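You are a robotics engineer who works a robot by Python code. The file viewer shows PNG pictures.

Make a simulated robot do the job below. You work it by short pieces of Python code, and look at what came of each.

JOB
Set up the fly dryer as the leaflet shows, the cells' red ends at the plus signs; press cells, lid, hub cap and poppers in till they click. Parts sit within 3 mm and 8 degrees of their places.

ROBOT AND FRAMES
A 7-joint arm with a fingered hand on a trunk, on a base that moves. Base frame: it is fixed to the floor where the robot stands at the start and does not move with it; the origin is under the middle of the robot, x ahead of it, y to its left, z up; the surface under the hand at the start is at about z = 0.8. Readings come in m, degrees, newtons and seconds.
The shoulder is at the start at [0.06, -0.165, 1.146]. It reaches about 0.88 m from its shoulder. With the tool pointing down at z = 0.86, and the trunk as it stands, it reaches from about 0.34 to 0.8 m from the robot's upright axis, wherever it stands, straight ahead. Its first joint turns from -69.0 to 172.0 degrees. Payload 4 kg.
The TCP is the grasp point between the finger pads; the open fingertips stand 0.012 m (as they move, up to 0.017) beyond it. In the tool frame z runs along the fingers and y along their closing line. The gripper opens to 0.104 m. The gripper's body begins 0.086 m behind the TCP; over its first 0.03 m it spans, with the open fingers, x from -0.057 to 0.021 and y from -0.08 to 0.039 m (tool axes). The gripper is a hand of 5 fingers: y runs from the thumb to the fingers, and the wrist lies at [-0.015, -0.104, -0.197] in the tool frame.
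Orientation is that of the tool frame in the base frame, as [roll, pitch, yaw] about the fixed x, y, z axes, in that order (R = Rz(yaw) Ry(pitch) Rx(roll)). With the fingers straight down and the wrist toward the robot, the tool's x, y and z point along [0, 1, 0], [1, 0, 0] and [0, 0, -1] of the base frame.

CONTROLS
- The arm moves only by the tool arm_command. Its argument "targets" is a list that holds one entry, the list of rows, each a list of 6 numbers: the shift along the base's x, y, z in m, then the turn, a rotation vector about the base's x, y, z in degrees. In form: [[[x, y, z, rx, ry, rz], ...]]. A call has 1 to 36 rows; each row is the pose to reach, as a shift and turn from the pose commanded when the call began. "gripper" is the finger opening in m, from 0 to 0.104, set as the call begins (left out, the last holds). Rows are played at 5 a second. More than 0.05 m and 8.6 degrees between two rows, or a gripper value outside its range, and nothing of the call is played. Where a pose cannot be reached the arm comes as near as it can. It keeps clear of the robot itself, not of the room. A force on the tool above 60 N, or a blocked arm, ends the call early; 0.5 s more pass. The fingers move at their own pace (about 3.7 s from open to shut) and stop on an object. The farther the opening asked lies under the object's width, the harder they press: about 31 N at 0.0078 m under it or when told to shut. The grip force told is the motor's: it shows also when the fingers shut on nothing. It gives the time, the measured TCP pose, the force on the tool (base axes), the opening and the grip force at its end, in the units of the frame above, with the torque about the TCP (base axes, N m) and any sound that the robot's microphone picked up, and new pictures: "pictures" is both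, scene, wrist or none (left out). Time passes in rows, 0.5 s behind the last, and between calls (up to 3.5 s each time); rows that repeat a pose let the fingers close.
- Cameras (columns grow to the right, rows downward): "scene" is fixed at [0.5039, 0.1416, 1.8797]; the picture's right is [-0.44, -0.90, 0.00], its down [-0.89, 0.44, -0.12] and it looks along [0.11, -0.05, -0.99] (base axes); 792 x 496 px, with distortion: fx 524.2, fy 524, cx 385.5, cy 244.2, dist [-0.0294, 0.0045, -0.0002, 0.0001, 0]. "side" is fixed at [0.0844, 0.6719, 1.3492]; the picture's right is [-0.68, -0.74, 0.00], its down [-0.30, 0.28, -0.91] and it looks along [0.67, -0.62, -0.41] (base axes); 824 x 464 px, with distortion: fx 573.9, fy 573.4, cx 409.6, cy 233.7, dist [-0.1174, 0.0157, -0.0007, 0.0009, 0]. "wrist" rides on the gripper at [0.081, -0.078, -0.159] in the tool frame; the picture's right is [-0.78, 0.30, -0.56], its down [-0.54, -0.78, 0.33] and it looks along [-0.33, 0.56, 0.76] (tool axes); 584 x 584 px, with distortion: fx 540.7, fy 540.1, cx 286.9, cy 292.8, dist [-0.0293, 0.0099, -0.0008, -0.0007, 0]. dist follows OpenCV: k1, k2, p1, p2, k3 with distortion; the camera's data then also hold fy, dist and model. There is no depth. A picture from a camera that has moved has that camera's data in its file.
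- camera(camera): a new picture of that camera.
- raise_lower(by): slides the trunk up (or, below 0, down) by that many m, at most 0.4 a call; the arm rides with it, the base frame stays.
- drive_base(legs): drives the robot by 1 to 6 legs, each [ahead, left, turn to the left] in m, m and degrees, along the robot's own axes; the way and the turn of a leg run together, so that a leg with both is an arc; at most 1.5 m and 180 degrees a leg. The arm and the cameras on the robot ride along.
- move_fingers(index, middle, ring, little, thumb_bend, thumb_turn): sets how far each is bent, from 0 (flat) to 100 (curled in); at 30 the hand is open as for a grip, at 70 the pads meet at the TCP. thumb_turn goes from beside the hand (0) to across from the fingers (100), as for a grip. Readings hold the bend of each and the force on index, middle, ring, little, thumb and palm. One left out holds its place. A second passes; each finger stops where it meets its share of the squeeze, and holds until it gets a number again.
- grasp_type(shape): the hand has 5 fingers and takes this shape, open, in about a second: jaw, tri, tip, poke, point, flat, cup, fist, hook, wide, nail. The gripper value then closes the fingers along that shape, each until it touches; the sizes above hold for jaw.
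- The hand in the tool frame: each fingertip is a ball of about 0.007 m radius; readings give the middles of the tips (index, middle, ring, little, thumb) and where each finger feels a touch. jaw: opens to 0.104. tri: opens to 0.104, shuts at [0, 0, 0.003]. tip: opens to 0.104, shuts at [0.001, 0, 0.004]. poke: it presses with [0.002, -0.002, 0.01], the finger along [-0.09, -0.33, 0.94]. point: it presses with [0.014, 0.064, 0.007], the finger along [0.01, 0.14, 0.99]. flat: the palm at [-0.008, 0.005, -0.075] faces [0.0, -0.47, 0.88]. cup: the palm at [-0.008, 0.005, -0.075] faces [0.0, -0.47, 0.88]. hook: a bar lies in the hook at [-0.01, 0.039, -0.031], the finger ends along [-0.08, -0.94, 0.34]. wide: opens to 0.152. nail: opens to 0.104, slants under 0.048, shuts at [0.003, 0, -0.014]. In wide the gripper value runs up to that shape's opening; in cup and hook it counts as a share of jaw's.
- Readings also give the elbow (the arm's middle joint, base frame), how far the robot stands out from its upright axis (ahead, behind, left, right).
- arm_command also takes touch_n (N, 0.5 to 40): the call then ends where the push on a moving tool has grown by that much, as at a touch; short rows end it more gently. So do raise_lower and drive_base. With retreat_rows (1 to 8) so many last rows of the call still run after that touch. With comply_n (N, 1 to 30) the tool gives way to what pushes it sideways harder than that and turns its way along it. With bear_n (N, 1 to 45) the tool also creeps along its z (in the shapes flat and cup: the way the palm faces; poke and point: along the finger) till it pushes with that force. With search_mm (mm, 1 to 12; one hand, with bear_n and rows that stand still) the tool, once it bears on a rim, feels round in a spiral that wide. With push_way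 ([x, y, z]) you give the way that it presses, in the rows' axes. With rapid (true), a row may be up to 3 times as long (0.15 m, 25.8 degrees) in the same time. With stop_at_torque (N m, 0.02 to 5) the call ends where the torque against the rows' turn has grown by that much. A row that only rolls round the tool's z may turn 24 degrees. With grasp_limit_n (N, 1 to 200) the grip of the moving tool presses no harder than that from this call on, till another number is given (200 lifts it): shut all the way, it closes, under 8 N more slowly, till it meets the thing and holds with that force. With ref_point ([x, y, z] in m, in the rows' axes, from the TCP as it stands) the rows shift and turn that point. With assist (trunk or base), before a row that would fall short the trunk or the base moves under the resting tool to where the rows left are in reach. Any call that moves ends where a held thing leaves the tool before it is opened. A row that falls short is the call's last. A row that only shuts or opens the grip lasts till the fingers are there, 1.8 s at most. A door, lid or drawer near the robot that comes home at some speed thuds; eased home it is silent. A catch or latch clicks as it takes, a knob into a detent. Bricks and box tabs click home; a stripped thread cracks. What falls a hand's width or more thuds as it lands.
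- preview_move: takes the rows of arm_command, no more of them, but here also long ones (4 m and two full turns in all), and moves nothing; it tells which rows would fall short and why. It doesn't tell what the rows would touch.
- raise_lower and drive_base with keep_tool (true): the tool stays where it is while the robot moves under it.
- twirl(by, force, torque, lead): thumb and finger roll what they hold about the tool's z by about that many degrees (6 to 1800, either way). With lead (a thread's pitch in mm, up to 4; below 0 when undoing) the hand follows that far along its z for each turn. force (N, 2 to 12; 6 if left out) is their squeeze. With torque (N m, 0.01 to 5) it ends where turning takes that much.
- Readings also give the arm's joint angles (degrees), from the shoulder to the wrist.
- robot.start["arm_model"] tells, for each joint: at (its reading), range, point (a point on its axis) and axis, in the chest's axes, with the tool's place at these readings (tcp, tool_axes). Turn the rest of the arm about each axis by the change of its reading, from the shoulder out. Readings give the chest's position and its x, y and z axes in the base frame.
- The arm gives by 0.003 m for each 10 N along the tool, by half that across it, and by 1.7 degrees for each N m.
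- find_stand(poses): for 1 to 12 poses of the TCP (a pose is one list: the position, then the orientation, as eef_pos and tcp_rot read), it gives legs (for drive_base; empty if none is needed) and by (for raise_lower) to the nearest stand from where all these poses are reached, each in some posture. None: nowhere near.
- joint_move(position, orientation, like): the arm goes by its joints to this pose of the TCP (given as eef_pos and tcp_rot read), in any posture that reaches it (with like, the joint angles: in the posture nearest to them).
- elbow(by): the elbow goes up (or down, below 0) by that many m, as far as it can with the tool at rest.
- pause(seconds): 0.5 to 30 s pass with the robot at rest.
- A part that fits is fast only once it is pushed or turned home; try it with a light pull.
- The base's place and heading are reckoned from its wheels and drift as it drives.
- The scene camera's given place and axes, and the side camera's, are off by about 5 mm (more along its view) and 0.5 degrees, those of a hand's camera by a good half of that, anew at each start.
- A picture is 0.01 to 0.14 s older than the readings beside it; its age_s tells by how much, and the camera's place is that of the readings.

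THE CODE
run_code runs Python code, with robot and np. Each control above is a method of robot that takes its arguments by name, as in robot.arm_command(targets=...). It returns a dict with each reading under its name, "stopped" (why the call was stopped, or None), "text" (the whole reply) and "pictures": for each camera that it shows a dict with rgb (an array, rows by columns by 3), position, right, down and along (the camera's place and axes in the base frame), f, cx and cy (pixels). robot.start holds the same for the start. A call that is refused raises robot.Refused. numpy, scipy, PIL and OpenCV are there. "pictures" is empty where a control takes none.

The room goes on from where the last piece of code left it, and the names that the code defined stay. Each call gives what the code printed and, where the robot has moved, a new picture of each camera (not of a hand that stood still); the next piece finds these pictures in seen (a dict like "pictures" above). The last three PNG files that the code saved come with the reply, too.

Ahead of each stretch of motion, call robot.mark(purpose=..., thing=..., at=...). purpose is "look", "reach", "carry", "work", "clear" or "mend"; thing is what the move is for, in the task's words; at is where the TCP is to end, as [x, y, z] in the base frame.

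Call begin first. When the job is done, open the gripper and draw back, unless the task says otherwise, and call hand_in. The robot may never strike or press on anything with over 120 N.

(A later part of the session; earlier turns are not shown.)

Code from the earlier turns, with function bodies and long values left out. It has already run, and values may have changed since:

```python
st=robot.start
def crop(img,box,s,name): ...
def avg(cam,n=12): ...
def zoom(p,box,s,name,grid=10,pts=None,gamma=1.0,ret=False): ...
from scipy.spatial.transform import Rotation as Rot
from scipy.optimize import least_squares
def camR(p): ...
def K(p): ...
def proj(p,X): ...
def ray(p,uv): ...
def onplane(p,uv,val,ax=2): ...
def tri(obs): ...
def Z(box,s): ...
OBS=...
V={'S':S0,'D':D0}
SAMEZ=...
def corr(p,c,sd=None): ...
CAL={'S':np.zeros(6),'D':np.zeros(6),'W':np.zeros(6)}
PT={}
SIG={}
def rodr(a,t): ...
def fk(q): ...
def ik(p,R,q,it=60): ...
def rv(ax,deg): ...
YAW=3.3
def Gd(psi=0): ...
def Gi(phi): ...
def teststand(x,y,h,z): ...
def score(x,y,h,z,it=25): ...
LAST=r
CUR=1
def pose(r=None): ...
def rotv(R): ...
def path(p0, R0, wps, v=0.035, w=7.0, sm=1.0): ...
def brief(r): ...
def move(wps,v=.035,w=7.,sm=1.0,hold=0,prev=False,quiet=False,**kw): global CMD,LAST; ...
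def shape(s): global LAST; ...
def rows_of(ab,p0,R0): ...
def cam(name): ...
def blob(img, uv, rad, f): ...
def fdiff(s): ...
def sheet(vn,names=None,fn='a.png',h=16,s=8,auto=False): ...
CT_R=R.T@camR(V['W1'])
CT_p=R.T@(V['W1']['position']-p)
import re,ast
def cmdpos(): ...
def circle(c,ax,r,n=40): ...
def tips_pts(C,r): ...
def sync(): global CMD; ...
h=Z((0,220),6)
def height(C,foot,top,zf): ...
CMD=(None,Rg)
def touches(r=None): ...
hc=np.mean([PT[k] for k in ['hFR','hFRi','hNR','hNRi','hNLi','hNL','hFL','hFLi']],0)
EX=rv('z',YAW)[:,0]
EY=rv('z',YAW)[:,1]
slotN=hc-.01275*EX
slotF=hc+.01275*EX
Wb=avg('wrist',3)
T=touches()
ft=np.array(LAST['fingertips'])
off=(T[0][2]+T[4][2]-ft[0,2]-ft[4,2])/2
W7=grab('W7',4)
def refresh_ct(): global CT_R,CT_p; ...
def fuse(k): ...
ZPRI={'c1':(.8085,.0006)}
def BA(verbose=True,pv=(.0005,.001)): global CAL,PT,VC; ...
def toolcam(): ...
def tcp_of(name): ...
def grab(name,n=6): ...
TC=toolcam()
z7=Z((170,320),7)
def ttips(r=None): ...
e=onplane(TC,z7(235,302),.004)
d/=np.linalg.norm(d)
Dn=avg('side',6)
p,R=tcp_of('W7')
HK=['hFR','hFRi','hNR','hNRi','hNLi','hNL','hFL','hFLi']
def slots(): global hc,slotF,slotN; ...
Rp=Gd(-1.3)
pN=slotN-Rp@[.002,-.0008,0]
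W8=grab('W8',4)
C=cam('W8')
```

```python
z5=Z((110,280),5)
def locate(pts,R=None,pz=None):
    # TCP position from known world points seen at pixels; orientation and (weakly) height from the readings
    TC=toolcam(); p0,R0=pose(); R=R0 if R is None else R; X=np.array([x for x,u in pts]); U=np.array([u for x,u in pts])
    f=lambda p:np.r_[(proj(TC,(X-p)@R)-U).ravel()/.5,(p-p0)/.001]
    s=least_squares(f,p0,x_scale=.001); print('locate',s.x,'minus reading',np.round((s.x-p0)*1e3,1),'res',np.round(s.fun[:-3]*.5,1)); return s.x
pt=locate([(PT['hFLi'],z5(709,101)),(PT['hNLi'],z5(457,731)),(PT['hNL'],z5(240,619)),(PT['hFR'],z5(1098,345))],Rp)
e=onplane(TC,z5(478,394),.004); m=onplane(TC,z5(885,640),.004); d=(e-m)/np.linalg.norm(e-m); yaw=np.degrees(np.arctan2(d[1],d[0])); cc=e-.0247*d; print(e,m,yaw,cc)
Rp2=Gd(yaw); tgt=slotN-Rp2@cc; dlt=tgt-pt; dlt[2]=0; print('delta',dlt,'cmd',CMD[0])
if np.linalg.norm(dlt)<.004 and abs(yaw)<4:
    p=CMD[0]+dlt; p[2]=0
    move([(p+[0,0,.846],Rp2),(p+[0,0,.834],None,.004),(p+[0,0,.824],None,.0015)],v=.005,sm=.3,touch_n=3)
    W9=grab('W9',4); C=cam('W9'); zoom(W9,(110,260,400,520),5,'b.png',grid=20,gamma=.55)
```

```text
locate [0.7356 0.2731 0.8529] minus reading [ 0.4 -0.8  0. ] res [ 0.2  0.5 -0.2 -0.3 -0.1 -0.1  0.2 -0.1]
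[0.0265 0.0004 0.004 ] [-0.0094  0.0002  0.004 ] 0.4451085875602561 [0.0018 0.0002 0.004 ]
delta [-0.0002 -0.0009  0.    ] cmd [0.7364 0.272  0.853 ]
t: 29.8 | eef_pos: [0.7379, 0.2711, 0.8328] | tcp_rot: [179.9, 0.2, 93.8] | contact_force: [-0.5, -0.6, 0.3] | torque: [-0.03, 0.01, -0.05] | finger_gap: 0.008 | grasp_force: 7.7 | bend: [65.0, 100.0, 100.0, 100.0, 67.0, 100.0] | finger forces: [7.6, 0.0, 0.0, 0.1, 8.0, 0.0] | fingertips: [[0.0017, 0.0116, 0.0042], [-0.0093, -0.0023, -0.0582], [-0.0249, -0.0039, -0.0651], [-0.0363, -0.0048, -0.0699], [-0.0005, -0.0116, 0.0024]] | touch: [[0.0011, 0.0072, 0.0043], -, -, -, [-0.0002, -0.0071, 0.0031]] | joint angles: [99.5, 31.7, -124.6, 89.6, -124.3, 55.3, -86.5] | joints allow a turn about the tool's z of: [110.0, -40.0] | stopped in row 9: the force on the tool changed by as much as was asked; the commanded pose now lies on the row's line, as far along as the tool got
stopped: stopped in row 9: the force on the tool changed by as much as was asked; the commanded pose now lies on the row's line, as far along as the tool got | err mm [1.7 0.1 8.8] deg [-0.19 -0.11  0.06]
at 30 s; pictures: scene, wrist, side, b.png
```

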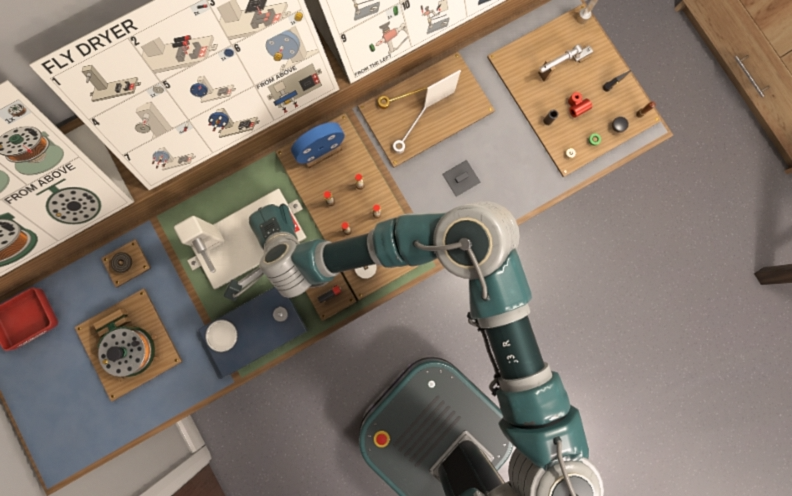

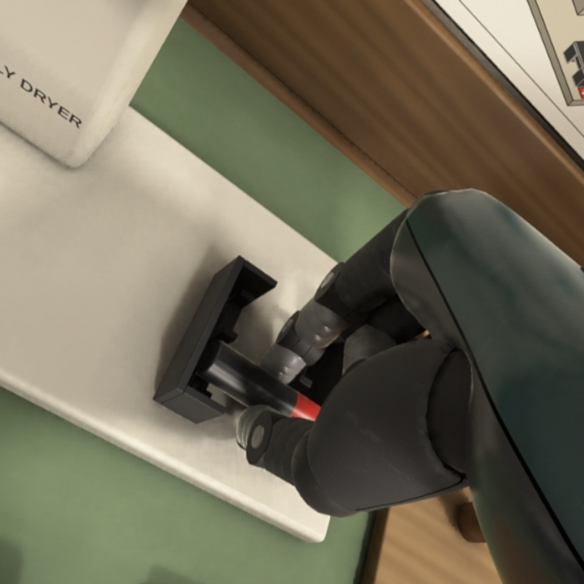

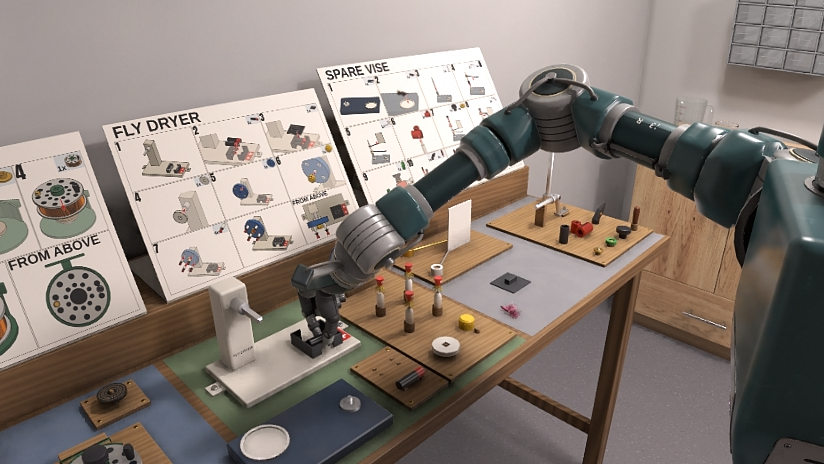

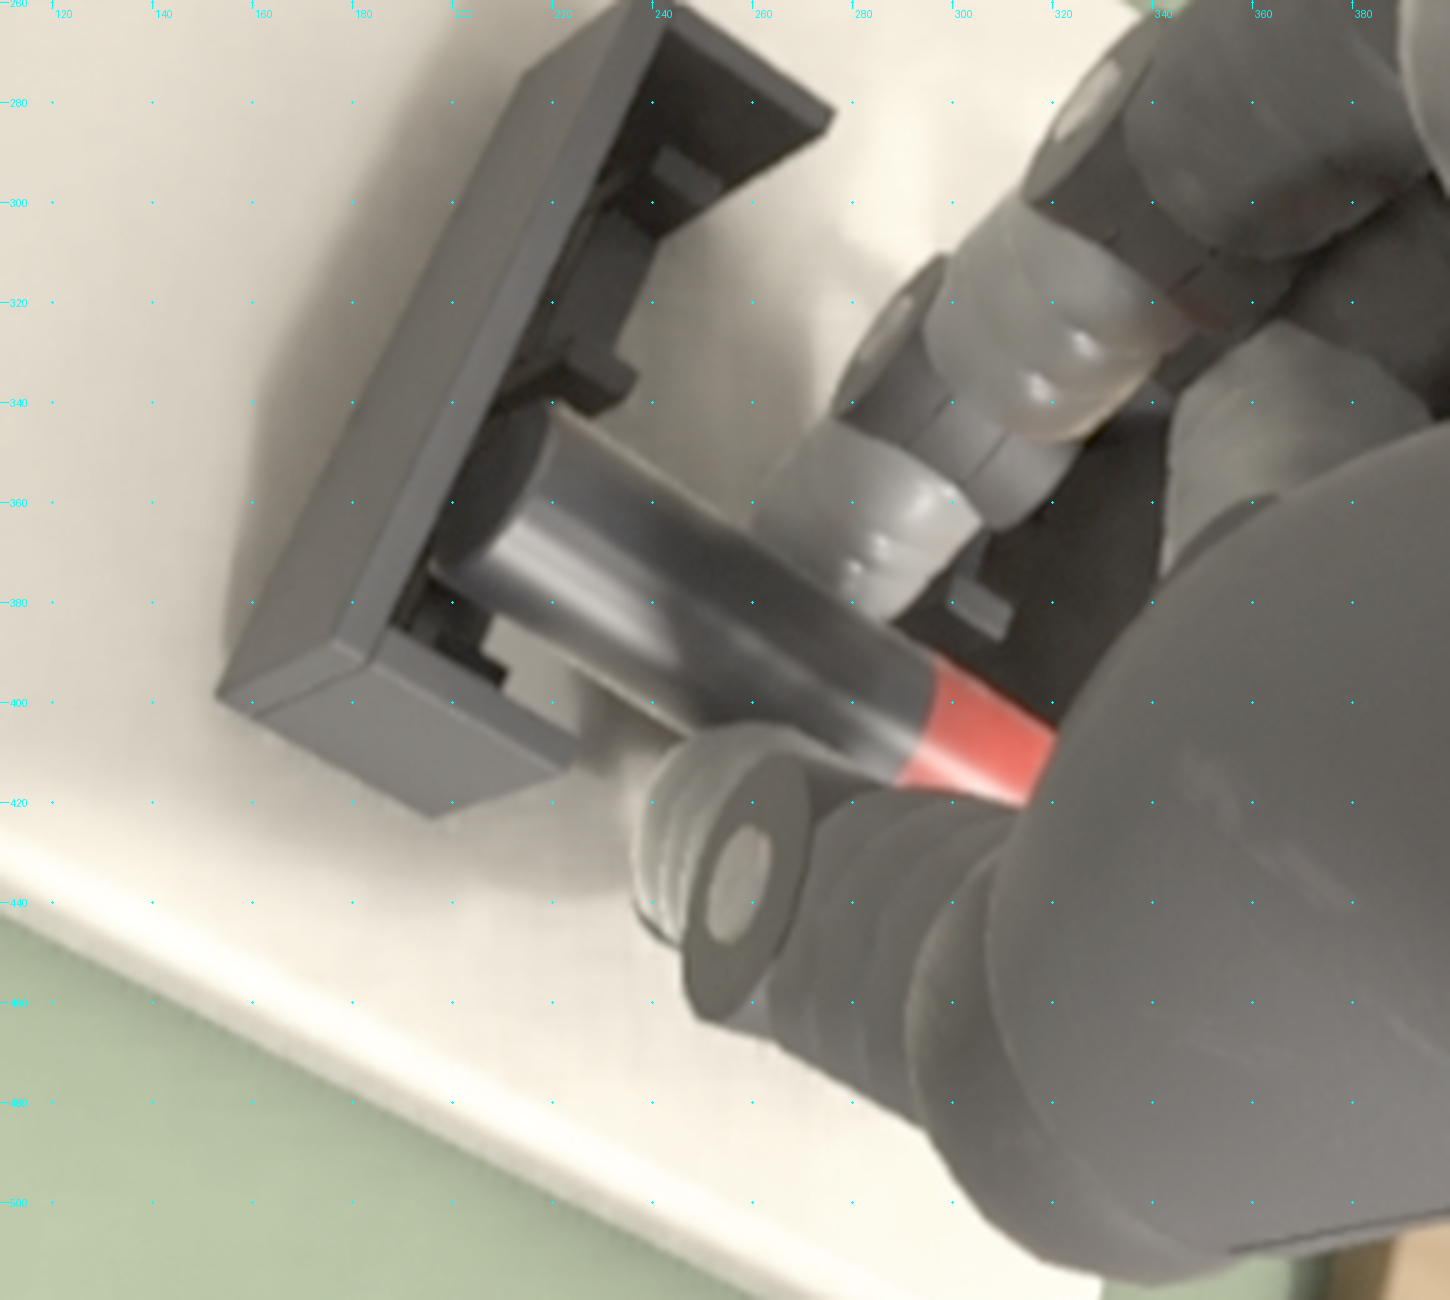

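```python
z5=Z((110,260),5)
pt=locate([(PT['hFLi'],z5(837,112)),(PT['hNLi'],z5(568,768)),(PT['hNL'],z5(331,643))],Rp2)
e=onplane(TC,z5(491,492),.004); m=onplane(TC,z5(888,742),.004); d=(e-m)/np.linalg.norm(e-m); yaw=np.degrees(np.arctan2(d[1],d[0])); cc=e-.0247*d; print(e,m,yaw,cc)
print('cell-slot',rv('z',-YAW)@(pt+Rp2@cc-slotN),'tcp-slot',rv('z',-YAW)@(pt-slotN))
CMD=(None,Rp2); print(sync())
C=VC['W5']; zf=PT['redF'][2]-.0004; print(zf)
for n,u in dict(F1=(201,387),F2=(433,560),N1=(526,627),N2=(746,789),LF2=(55,1007),LN1=(161,1077),LN2=(413,1246)).items(): print(n,rv('z',-YAW)@(onplane(C,h(*u),zf+.0107)-hc))
Dn=avg('side',6); zoom(Dn,(280,300,350,365),14,'c.png',grid=0,gamma=.55)
```

```text
locate [0.7364 0.2712 0.8321] minus reading [-1.5  0.1 -0.7] res [ 0.7  0.4 -0.9  0.6  0.3 -0.8]
[0.0257 0.0011 0.004 ] [-0.0097  0.0001  0.004 ] 1.486207509343064 [0.001  0.0004 0.004 ]
cell-slot [ 0.0011 -0.0018  0.8281] tcp-slot [ 0.0007 -0.0027  0.8321]
[0.736  0.2712 0.8317]
0.813266390542271
F1 [ 0.0216 -0.0183 -0.0097]
F2 [ 0.0038 -0.0182 -0.0097]
N1 [-0.0035 -0.0183 -0.0097]
N2 [-0.0214 -0.0182 -0.0097]
LF2 [ 0.0038  0.0179 -0.0097]
LN1 [-0.0035  0.0179 -0.0097]
LN2 [-0.0214  0.018  -0.0097]
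at 30 s; pictures: scene, wrist, side, c.png
```

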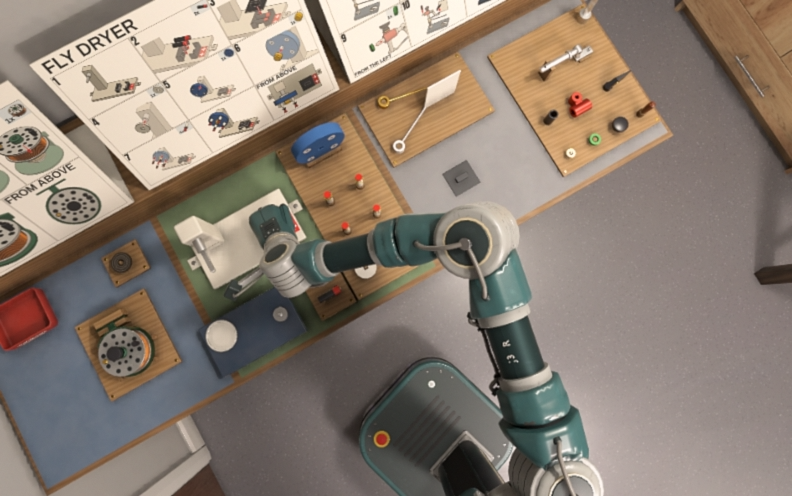

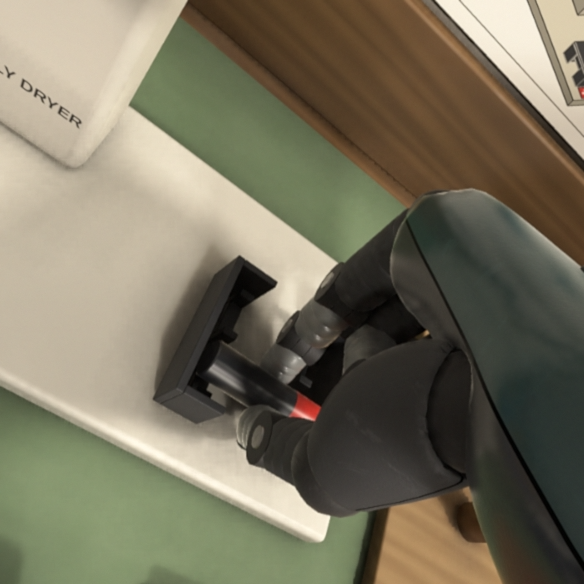

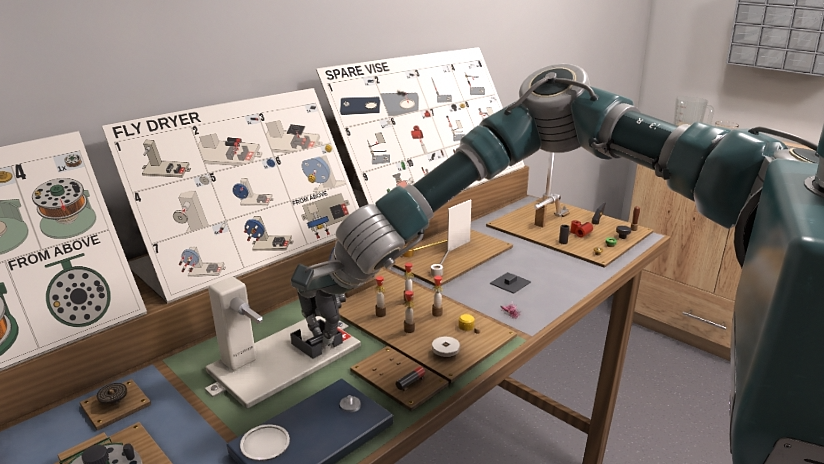

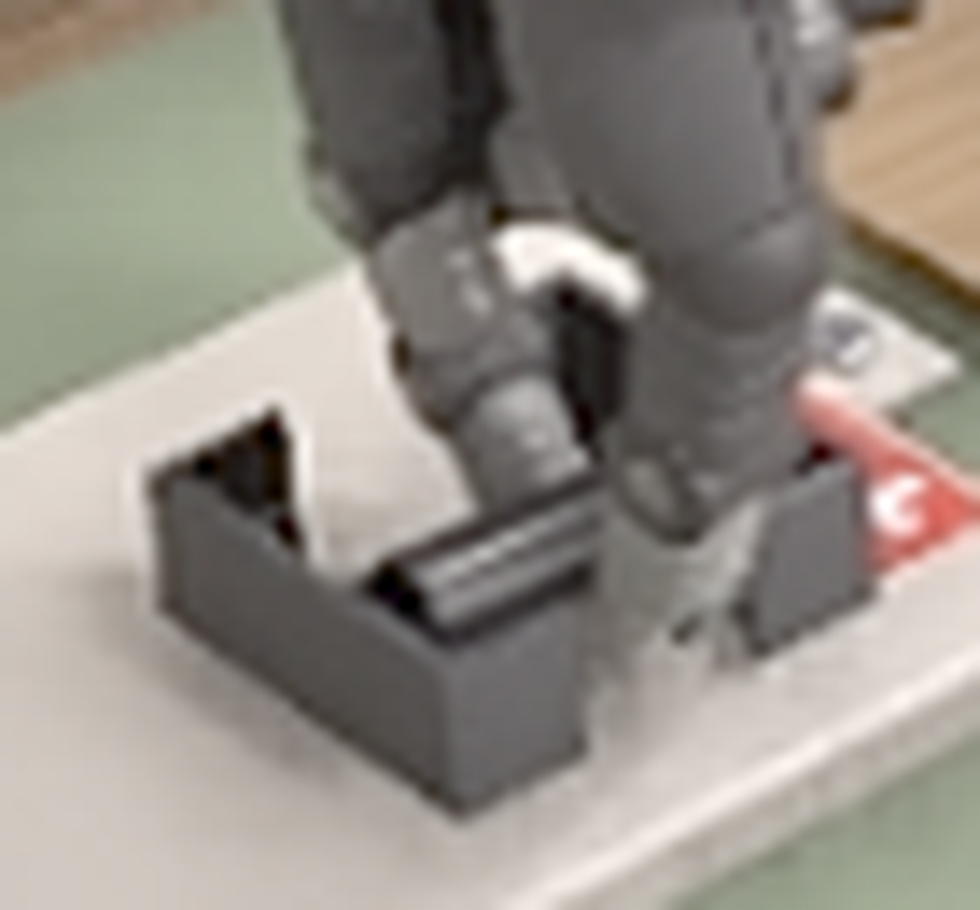

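```python
def slots():
    global hc,slotN,slotF
    hc=np.mean([PT[k] for k in HK],0); slotN=hc-.0124*EX; slotF=hc+.0126*EX; slotN[2]=slotF[2]=0; print('holder',hc)
slots()
p=CMD[0]-.0007*EX+.0014*EY; p[2]=0; Rp2=Gd(1.1)
robot.mark(purpose='work',thing='first cell',at=[p[0],p[1],0.828])
r=move([(p+[0,0,.831],Rp2),(p+[0,0,.8235],None)],v=.001,sm=.2,touch_n=9)
print(r['text'])
W10=grab('W10',4); zoom(W10,(110,240,400,520),5,'b.png',grid=20,gamma=.55)
```

```text
holder [0.7483 0.2747 0.8337]
t: 32.0 | eef_pos: [0.7357, 0.2718, 0.827] | tcp_rot: [179.8, 0.2, 94.0] | contact_force: [-0.1, -2.9, 8.2] | torque: [-0.01, -0.01, -0.03] | finger_gap: 0.0085 | grasp_force: 7.6 | bend: [65.0, 100.0, 100.0, 100.0, 67.0, 100.0] | finger forces: [8.6, 0.1, 0.0, 0.0, 9.7, 0.1] | fingertips: [[0.0017, 0.0116, 0.0042], [-0.0093, -0.0023, -0.0582], [-0.0249, -0.0039, -0.0651], [-0.0363, -0.0048, -0.0699], [-0.0014, -0.0126, 0.0027]] | touch: [[0.0011, 0.0067, 0.004], -, -, -, [-0.001, -0.0067, 0.0029]] | joint angles: [98.8, 31.5, -124.5, 89.0, -125.0, 54.8, -86.3] | joints allow a turn about the tool's z of: [110.0, -40.0]
stopped: None | err mm [ 0.4 -0.8  3.5] deg [-0.18 -0.21 -0.4 ]
t: 32.0
eef_pos: [0.7357, 0.2718, 0.827]
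tcp_rot: [179.8, 0.2, 94.0]
contact_force: [-0.1, -2.9, 8.2]
torque: [-0.01, -0.01, -0.03]
finger_gap: 0.0085
grasp_force: 7.6
shape: tip
bend: [65.0, 100.0, 100.0, 100.0, 67.0, 100.0]
finger forces: [8.6, 0.1, 0.0, 0.0, 9.7, 0.1]
fingertips: [[0.0017, 0.0116, 0.0042], [-0.0093, -0.0023, -0.0582], [-0.0249, -0.0039, -0.0651], [-0.0363, -0.0048, -0.0699], [-0.0014, -0.0126, 0.0027]]
touch: [[0.0011, 0.0067, 0.004], -, -, -, [-0.001, -0.0067, 0.0029]]
joint angles: [98.8, 31.5, -124.5, 89.0, -125.0, 54.8, -86.3]
elbow: [0.5319, -0.0114, 1.1784]
joints allow a turn about the tool's z of: [110.0, -40.0]
trunk travel left (down, up): [-0.641, 0.269]
robot x, y, heading: [0.084, 0.1723, 20.3]
stands out: [0.691, 0.24, 0.24, 0.412]
chest position: [0.0838, 0.1707, 1.1466]
chest axes: [[0.9376, 0.3476, -0.002], [-0.3476, 0.9376, 0.0027], [0.0028, -0.0018, 1.0]]
at 32 s; pictures: scene, wrist, side, b.png
```

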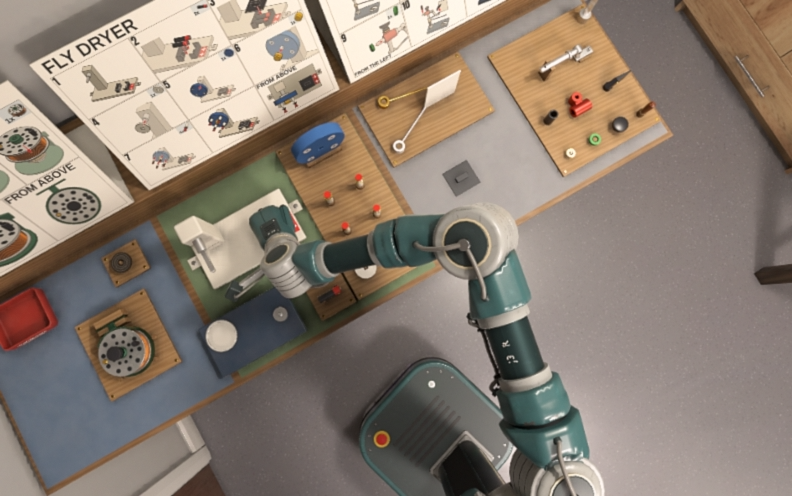

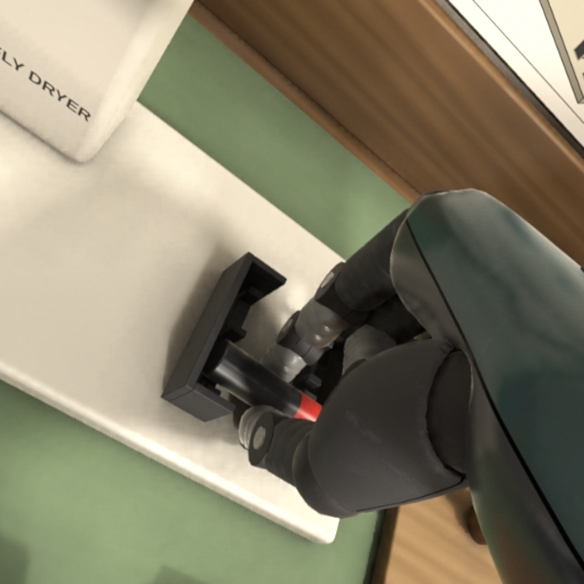

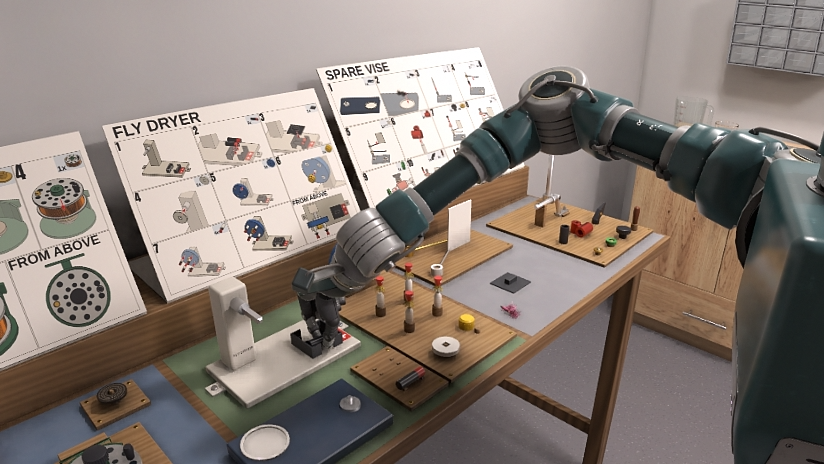

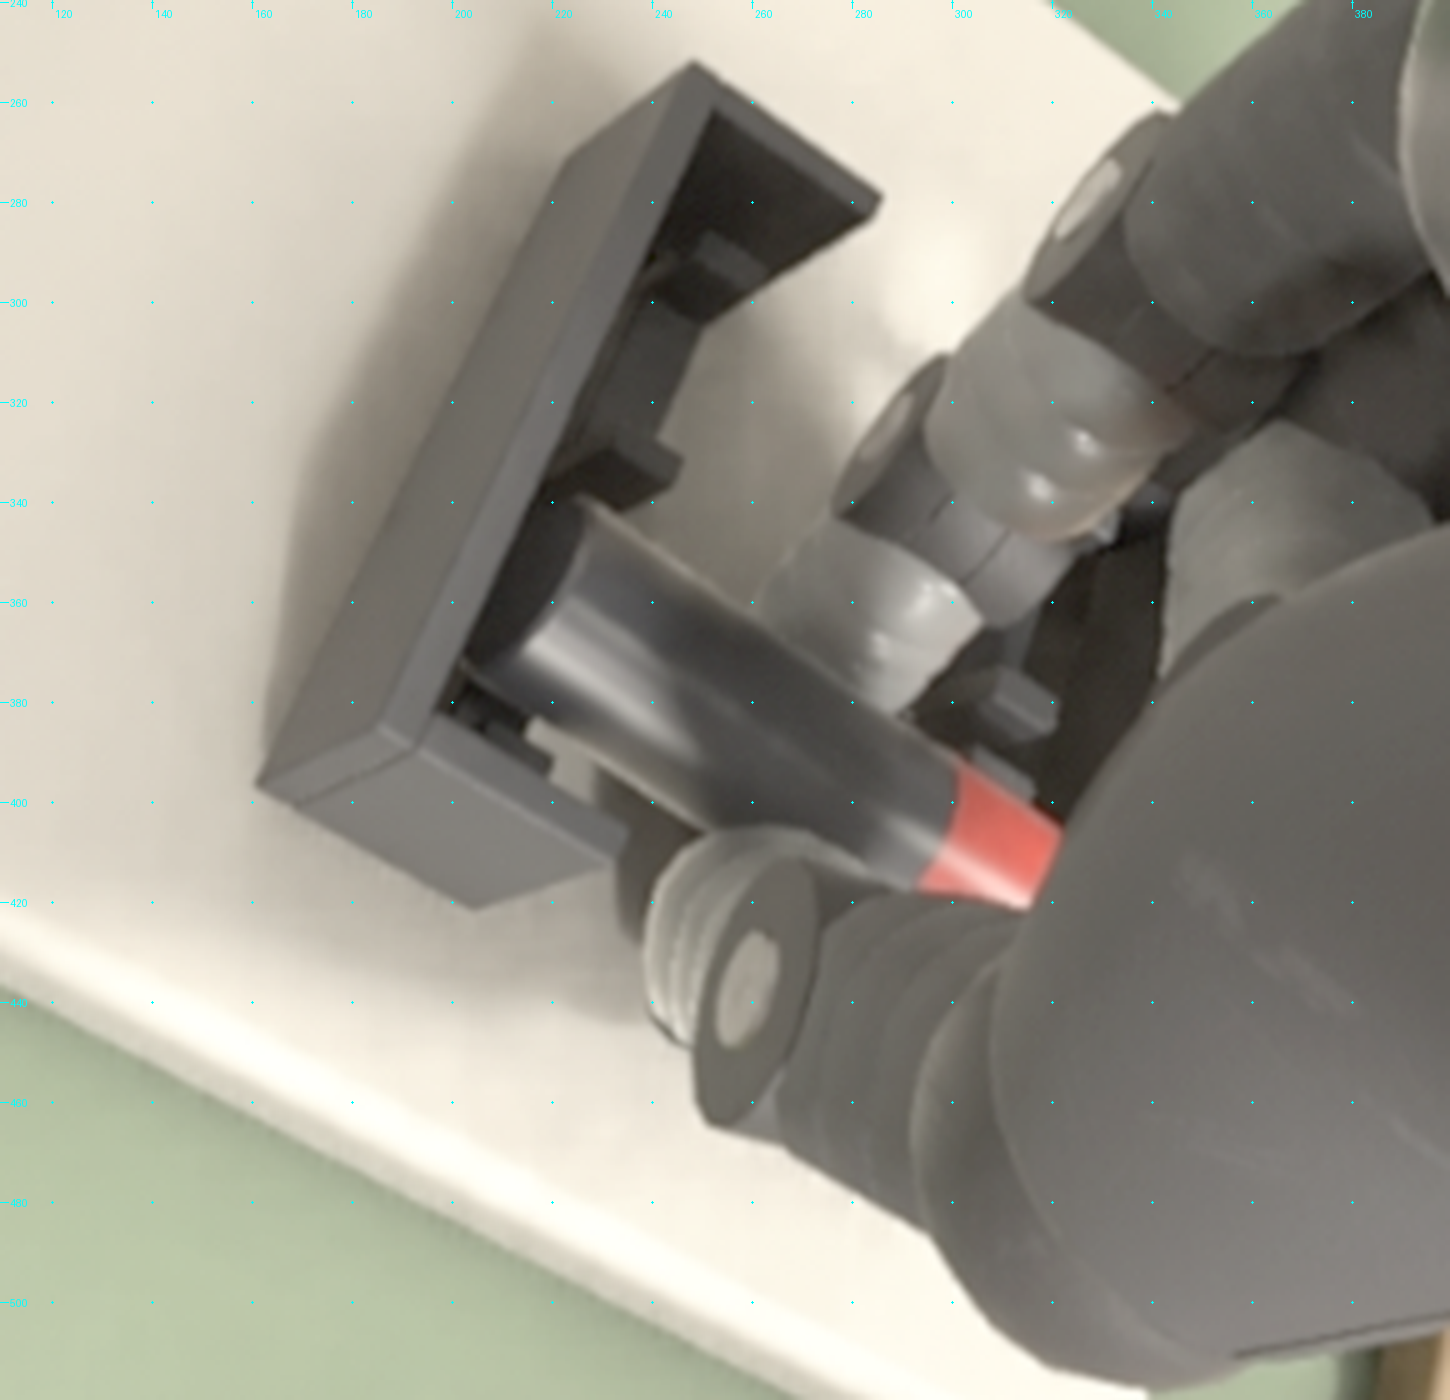

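```python
z5=Z((110,240),5)
for k,u in {'hFLi':z5(885,196),'hNLi':z5(617,862),'hNL':z5(380,727),'hFL':z5(693,59)}.items(): OBS[k]['W10']=u
z8=Z((110,280),5)
for k,u in {'hFLi':z8(709,101),'hNLi':z8(457,731),'hNL':z8(240,619),'hFR':z8(1098,345)}.items(): OBS[k]['W8']=u
BA(verbose=HK); slots(); TC=toolcam()
def onpl(C,uv,p,n):
    d=ray(C,uv); return C['position']+d*((p-C['position'])@n)/(d@n)
B=rv('z',-YAW)
for u in [(526,583),(905,845)]: print(B@(onpl(VC['W10'],z5(*u),slotN,EX)-slotN))
print(B@(tcp_of('W10')[0]-slotN))
C=VC['W5']; zf=PT['redF'][2]-.0004
print(zf,[B@(onpl(C,h(*u),hc-.015*EY,EY)-slotN) for u in [(497,703),(665,828),(180,470)]])
C=VC['W10']
pts=np.vstack([proj(C,circle(slotN+EY*y+[0,0,.8245],EY,.007)) for y in (.024,-.0115)])
zoom(W10,(170,300,350,450),7,'b.png',grid=0,gamma=.45,pts=pts)
```

```text
cost 52.5 n 230 W [ 2.5249 -1.0571  2.8269] [-0.1905 -0.2832 -0.076 ]
{'W0': [0.0, -0.0, -0.0], 'W1': [0.1, -0.1, 0.1], 'W2': [-0.5, 0.1, -0.4], 'W3': [-0.3, 0.0, -0.3], 'W4': [0.1, -0.1, 0.6], 'W5': [0.3, -0.1, 0.0], 'W8': [0.5, 0.2, 0.0], 'W10': [-0.1, -0.0, 0.0]}
hFR [0.7784 0.2465 0.8336] [0.4 0.4 0.7] {'S': [-0.1, -0.3], 'D': [-0.0, -0.2], 'W5': [0.1, 0.1], 'W1': [-0.4, 0.1], 'W8': [0.2, -0.1]}
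hFRi [0.7771 0.2643 0.8336] [0.4 0.4 0.7] {'S': [-0.4, -0.1], 'D': [-0.1, -0.1], 'W5': [0.3, -0.2], 'W1': [-0.3, -0.2]}
hNR [0.7219 0.2433 0.8337] [0.4 0.4 0.7] {'D': [0.6, -0.1], 'W5': [-0.3, 0.2]}
hNRi [0.7208 0.2609 0.8337] [0.4 0.4 0.7] {'D': [0.0, -0.0], 'W5': [-0.0, 0.0]}
hNLi [0.7194 0.2856 0.8337] [0.3 0.3 0.7] {'D': [0.4, 0.2], 'W5': [-0.1, -0.2], 'W10': [-0.4, 0.0], 'W8': [0.2, -0.1]}
hNL [0.7183 0.3035 0.8337] [0.3 0.3 0.7] {'D': [-0.5, 0.9], 'W5': [0.2, -0.1], 'W10': [0.1, -0.2], 'W8': [0.0, 0.2]}
hFL [0.7743 0.307  0.8337] [0.6 0.4 0.7] {'S': [-0.2, -0.0], 'D': [-0.0, -0.1], 'W10': [-0.0, 0.1]}
hFLi [0.7755 0.2888 0.8337] [0.5 0.4 0.7] {'S': [-0.1, 0.1], 'D': [-0.2, 0.1], 'W10': [0.3, 0.0], 'W8': [-0.1, 0.1]}
holder [0.7482 0.275  0.8337]
[0.     0.0238 0.8288]
[ 0.     -0.0118  0.825 ]
[ 0.0001 -0.0015  0.8272]
0.8132853377899651 [array([ 0.0071, -0.015 ,  0.8187]), array([-0.0068, -0.015 ,  0.8182]), array([ 0.0319, -0.015 ,  0.819 ])]
at 32 s; pictures: b.png
```

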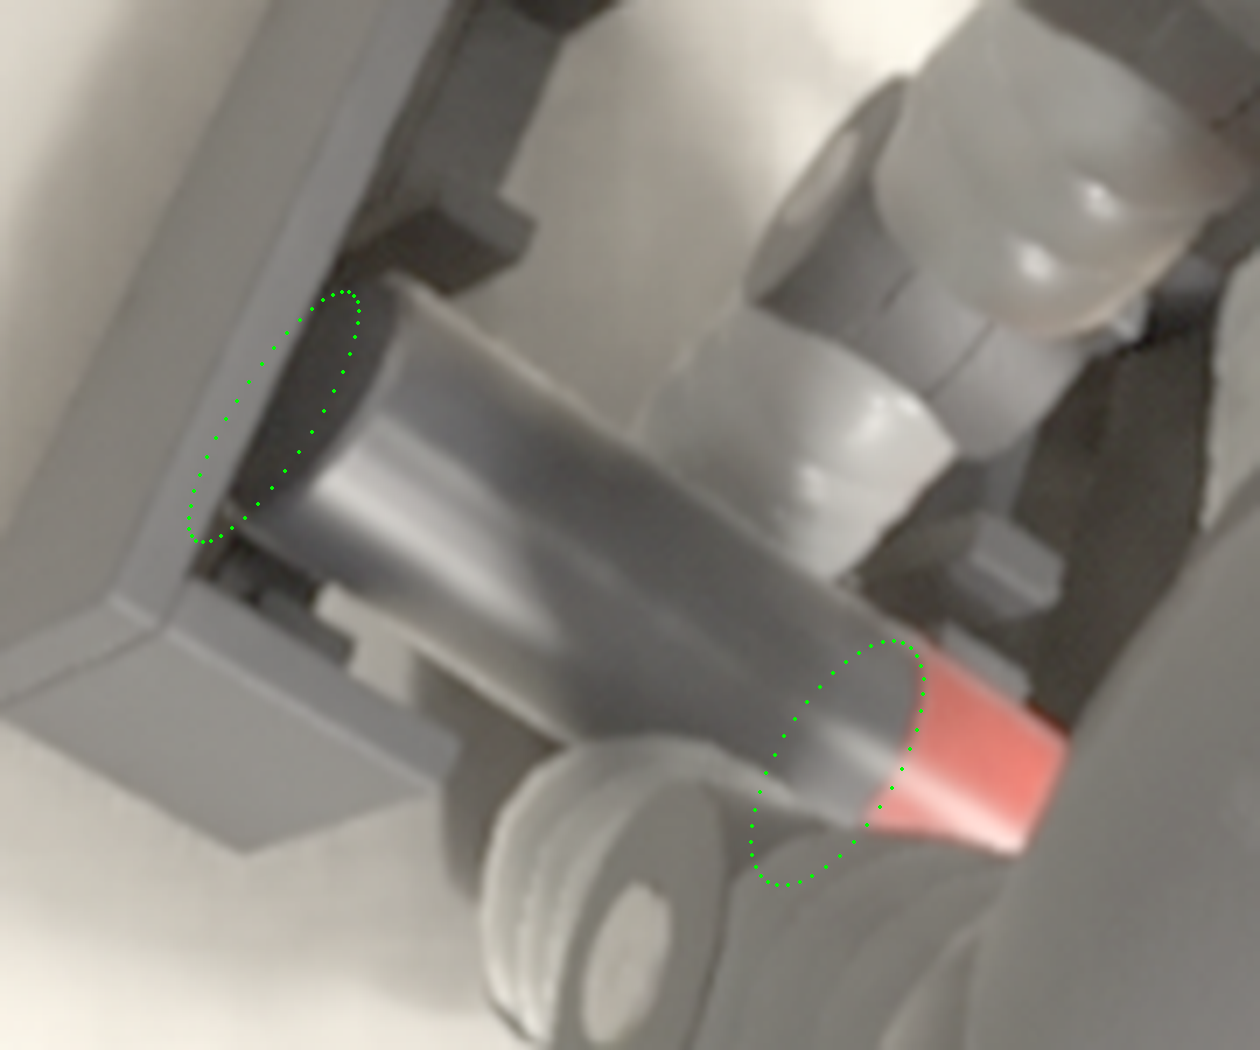

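```python
p=CMD[0].copy()
r=move([(p+[0,0,-.0001],None),(p+[-.0002,-.0003,-.004],Gd(2))],v=.001,sm=.2,touch_n=12,gripper=0.0,grasp_limit_n=20)
W11=grab('W11',4); C=cam('W11')
zoom(W11,(110,230,400,510),5,'b.png',grid=20,gamma=.5)
```

```text
t: 33.4 | eef_pos: [0.736, 0.271, 0.8258] | tcp_rot: [179.5, 0.0, 95.2] | contact_force: [-0.2, -5.7, 9.6] | torque: [-0.03, -0.02, -0.06] | finger_gap: 0.0072 | grasp_force: 20.4 | bend: [66.0, 100.0, 100.0, 100.0, 67.0, 100.0] | finger forces: [18.7, 0.0, 0.0, 0.0, 20.2, 0.0] | fingertips: [[0.0026, 0.0112, 0.0036], [-0.0077, -0.0009, -0.0595], [-0.0249, -0.0039, -0.0651], [-0.0363, -0.0048, -0.0699], [-0.0004, -0.0115, 0.0032]] | touch: [[0.0027, 0.0076, 0.0038], -, -, -, [0.0005, -0.0061, 0.0022]] | joint angles: [98.5, 31.7, -124.6, 89.0, -125.5, 53.8, -87.1] | joints allow a turn about the tool's z of: [110.0, -40.0] | heard: snap
stopped: None | err mm [ 0.9 -1.3  6.3] deg [ 0.05 -0.5  -0.1 ]
at 33 s; pictures: scene, wrist, side, b.png
```

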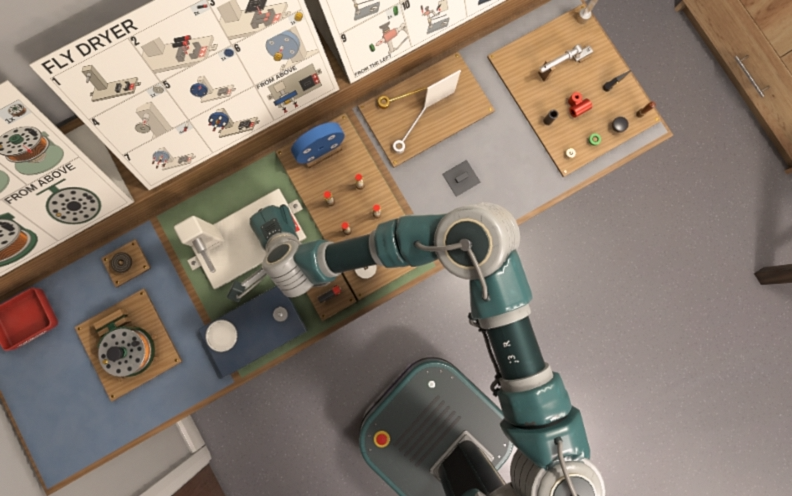

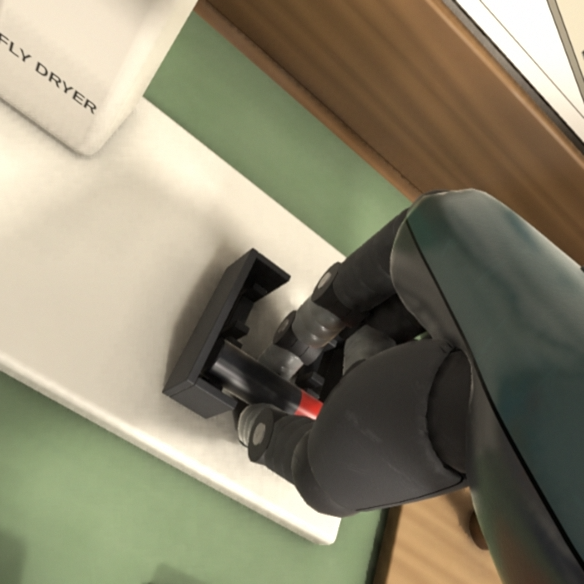

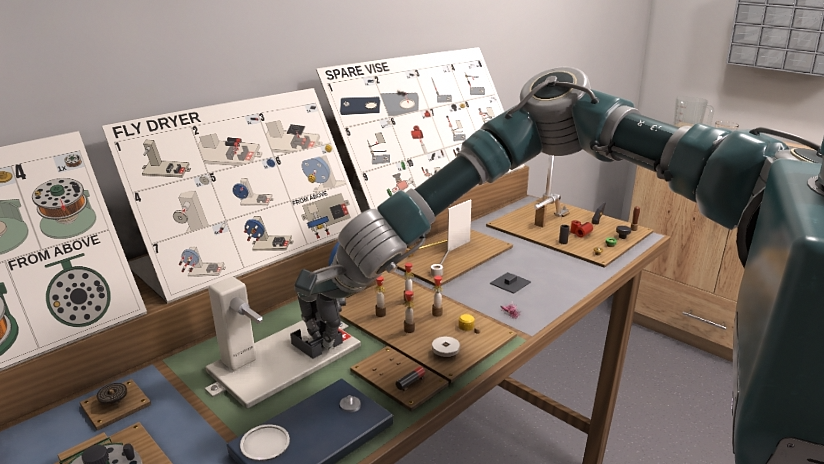

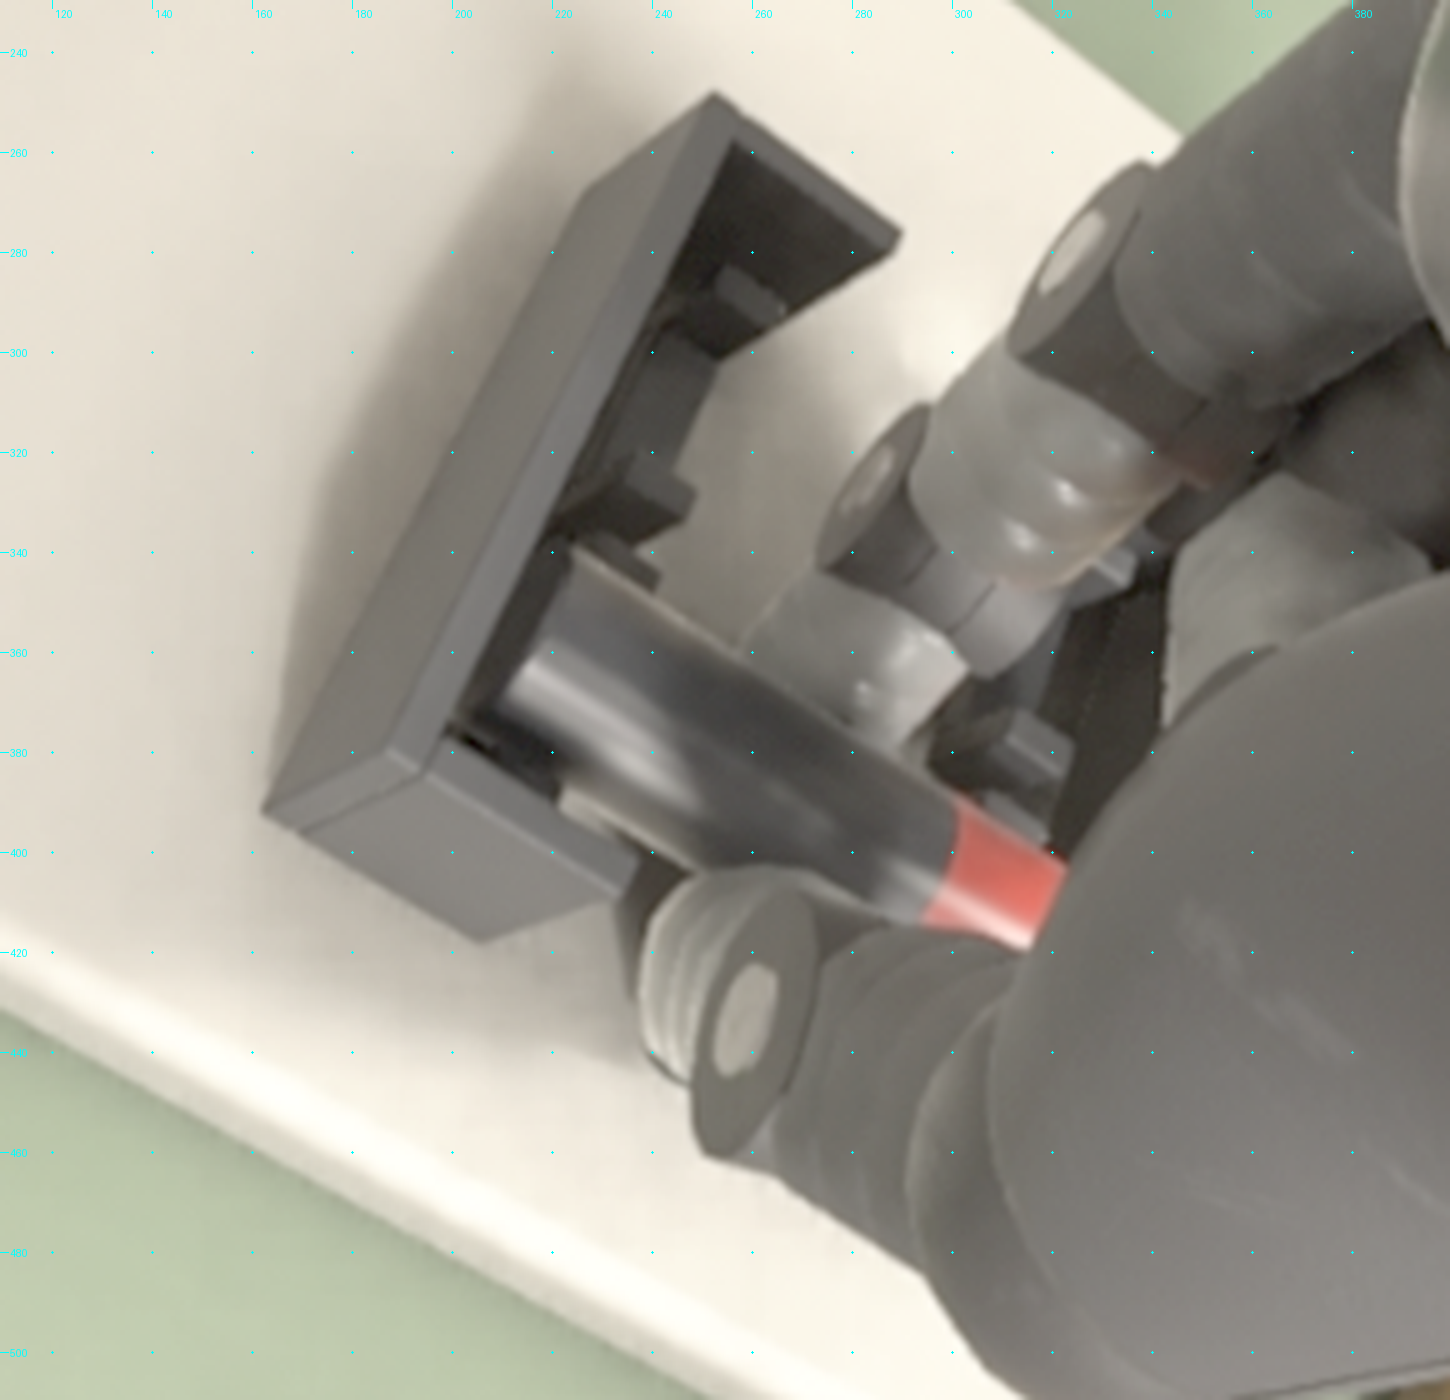

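```python
p=CMD[0].copy(); p[2]=0
r=move([(p+[0,-.0005,.8278],None)],v=.003,sm=.2,hold=2)
```

```text
t: 34.7 | eef_pos: [0.736, 0.27, 0.827] | tcp_rot: [180.0, 0.2, 95.1] | contact_force: [1.8, -4.7, -0.7] | mean force: [1.77, -4.1, -0.75] | torque: [-0.06, -0.04, -0.04] | finger_gap: 0.0066 | grasp_force: 20.4 | bend: [65.0, 100.0, 100.0, 100.0, 67.0, 100.0] | finger forces: [19.0, 0.0, 0.0, 0.1, 17.7, 0.0] | fingertips: [[0.0026, 0.0118, 0.0048], [-0.0077, -0.0009, -0.0595], [-0.0249, -0.0039, -0.0651], [-0.0363, -0.0048, -0.0699], [0.0016, -0.011, 0.003]] | touch: [[0.0024, 0.0081, 0.004], -, -, -, [0.0012, -0.0051, 0.0036]] | joint angles: [99.0, 32.0, -124.6, 89.6, -125.1, 54.2, -87.4] | joints allow a turn about the tool's z of: [110.0, -40.0]
stopped: None | err mm [ 0.9 -1.8 -0.8] deg [-0.2  -0.02 -0.2 ]
at 35 s; pictures: scene, wrist, side
```

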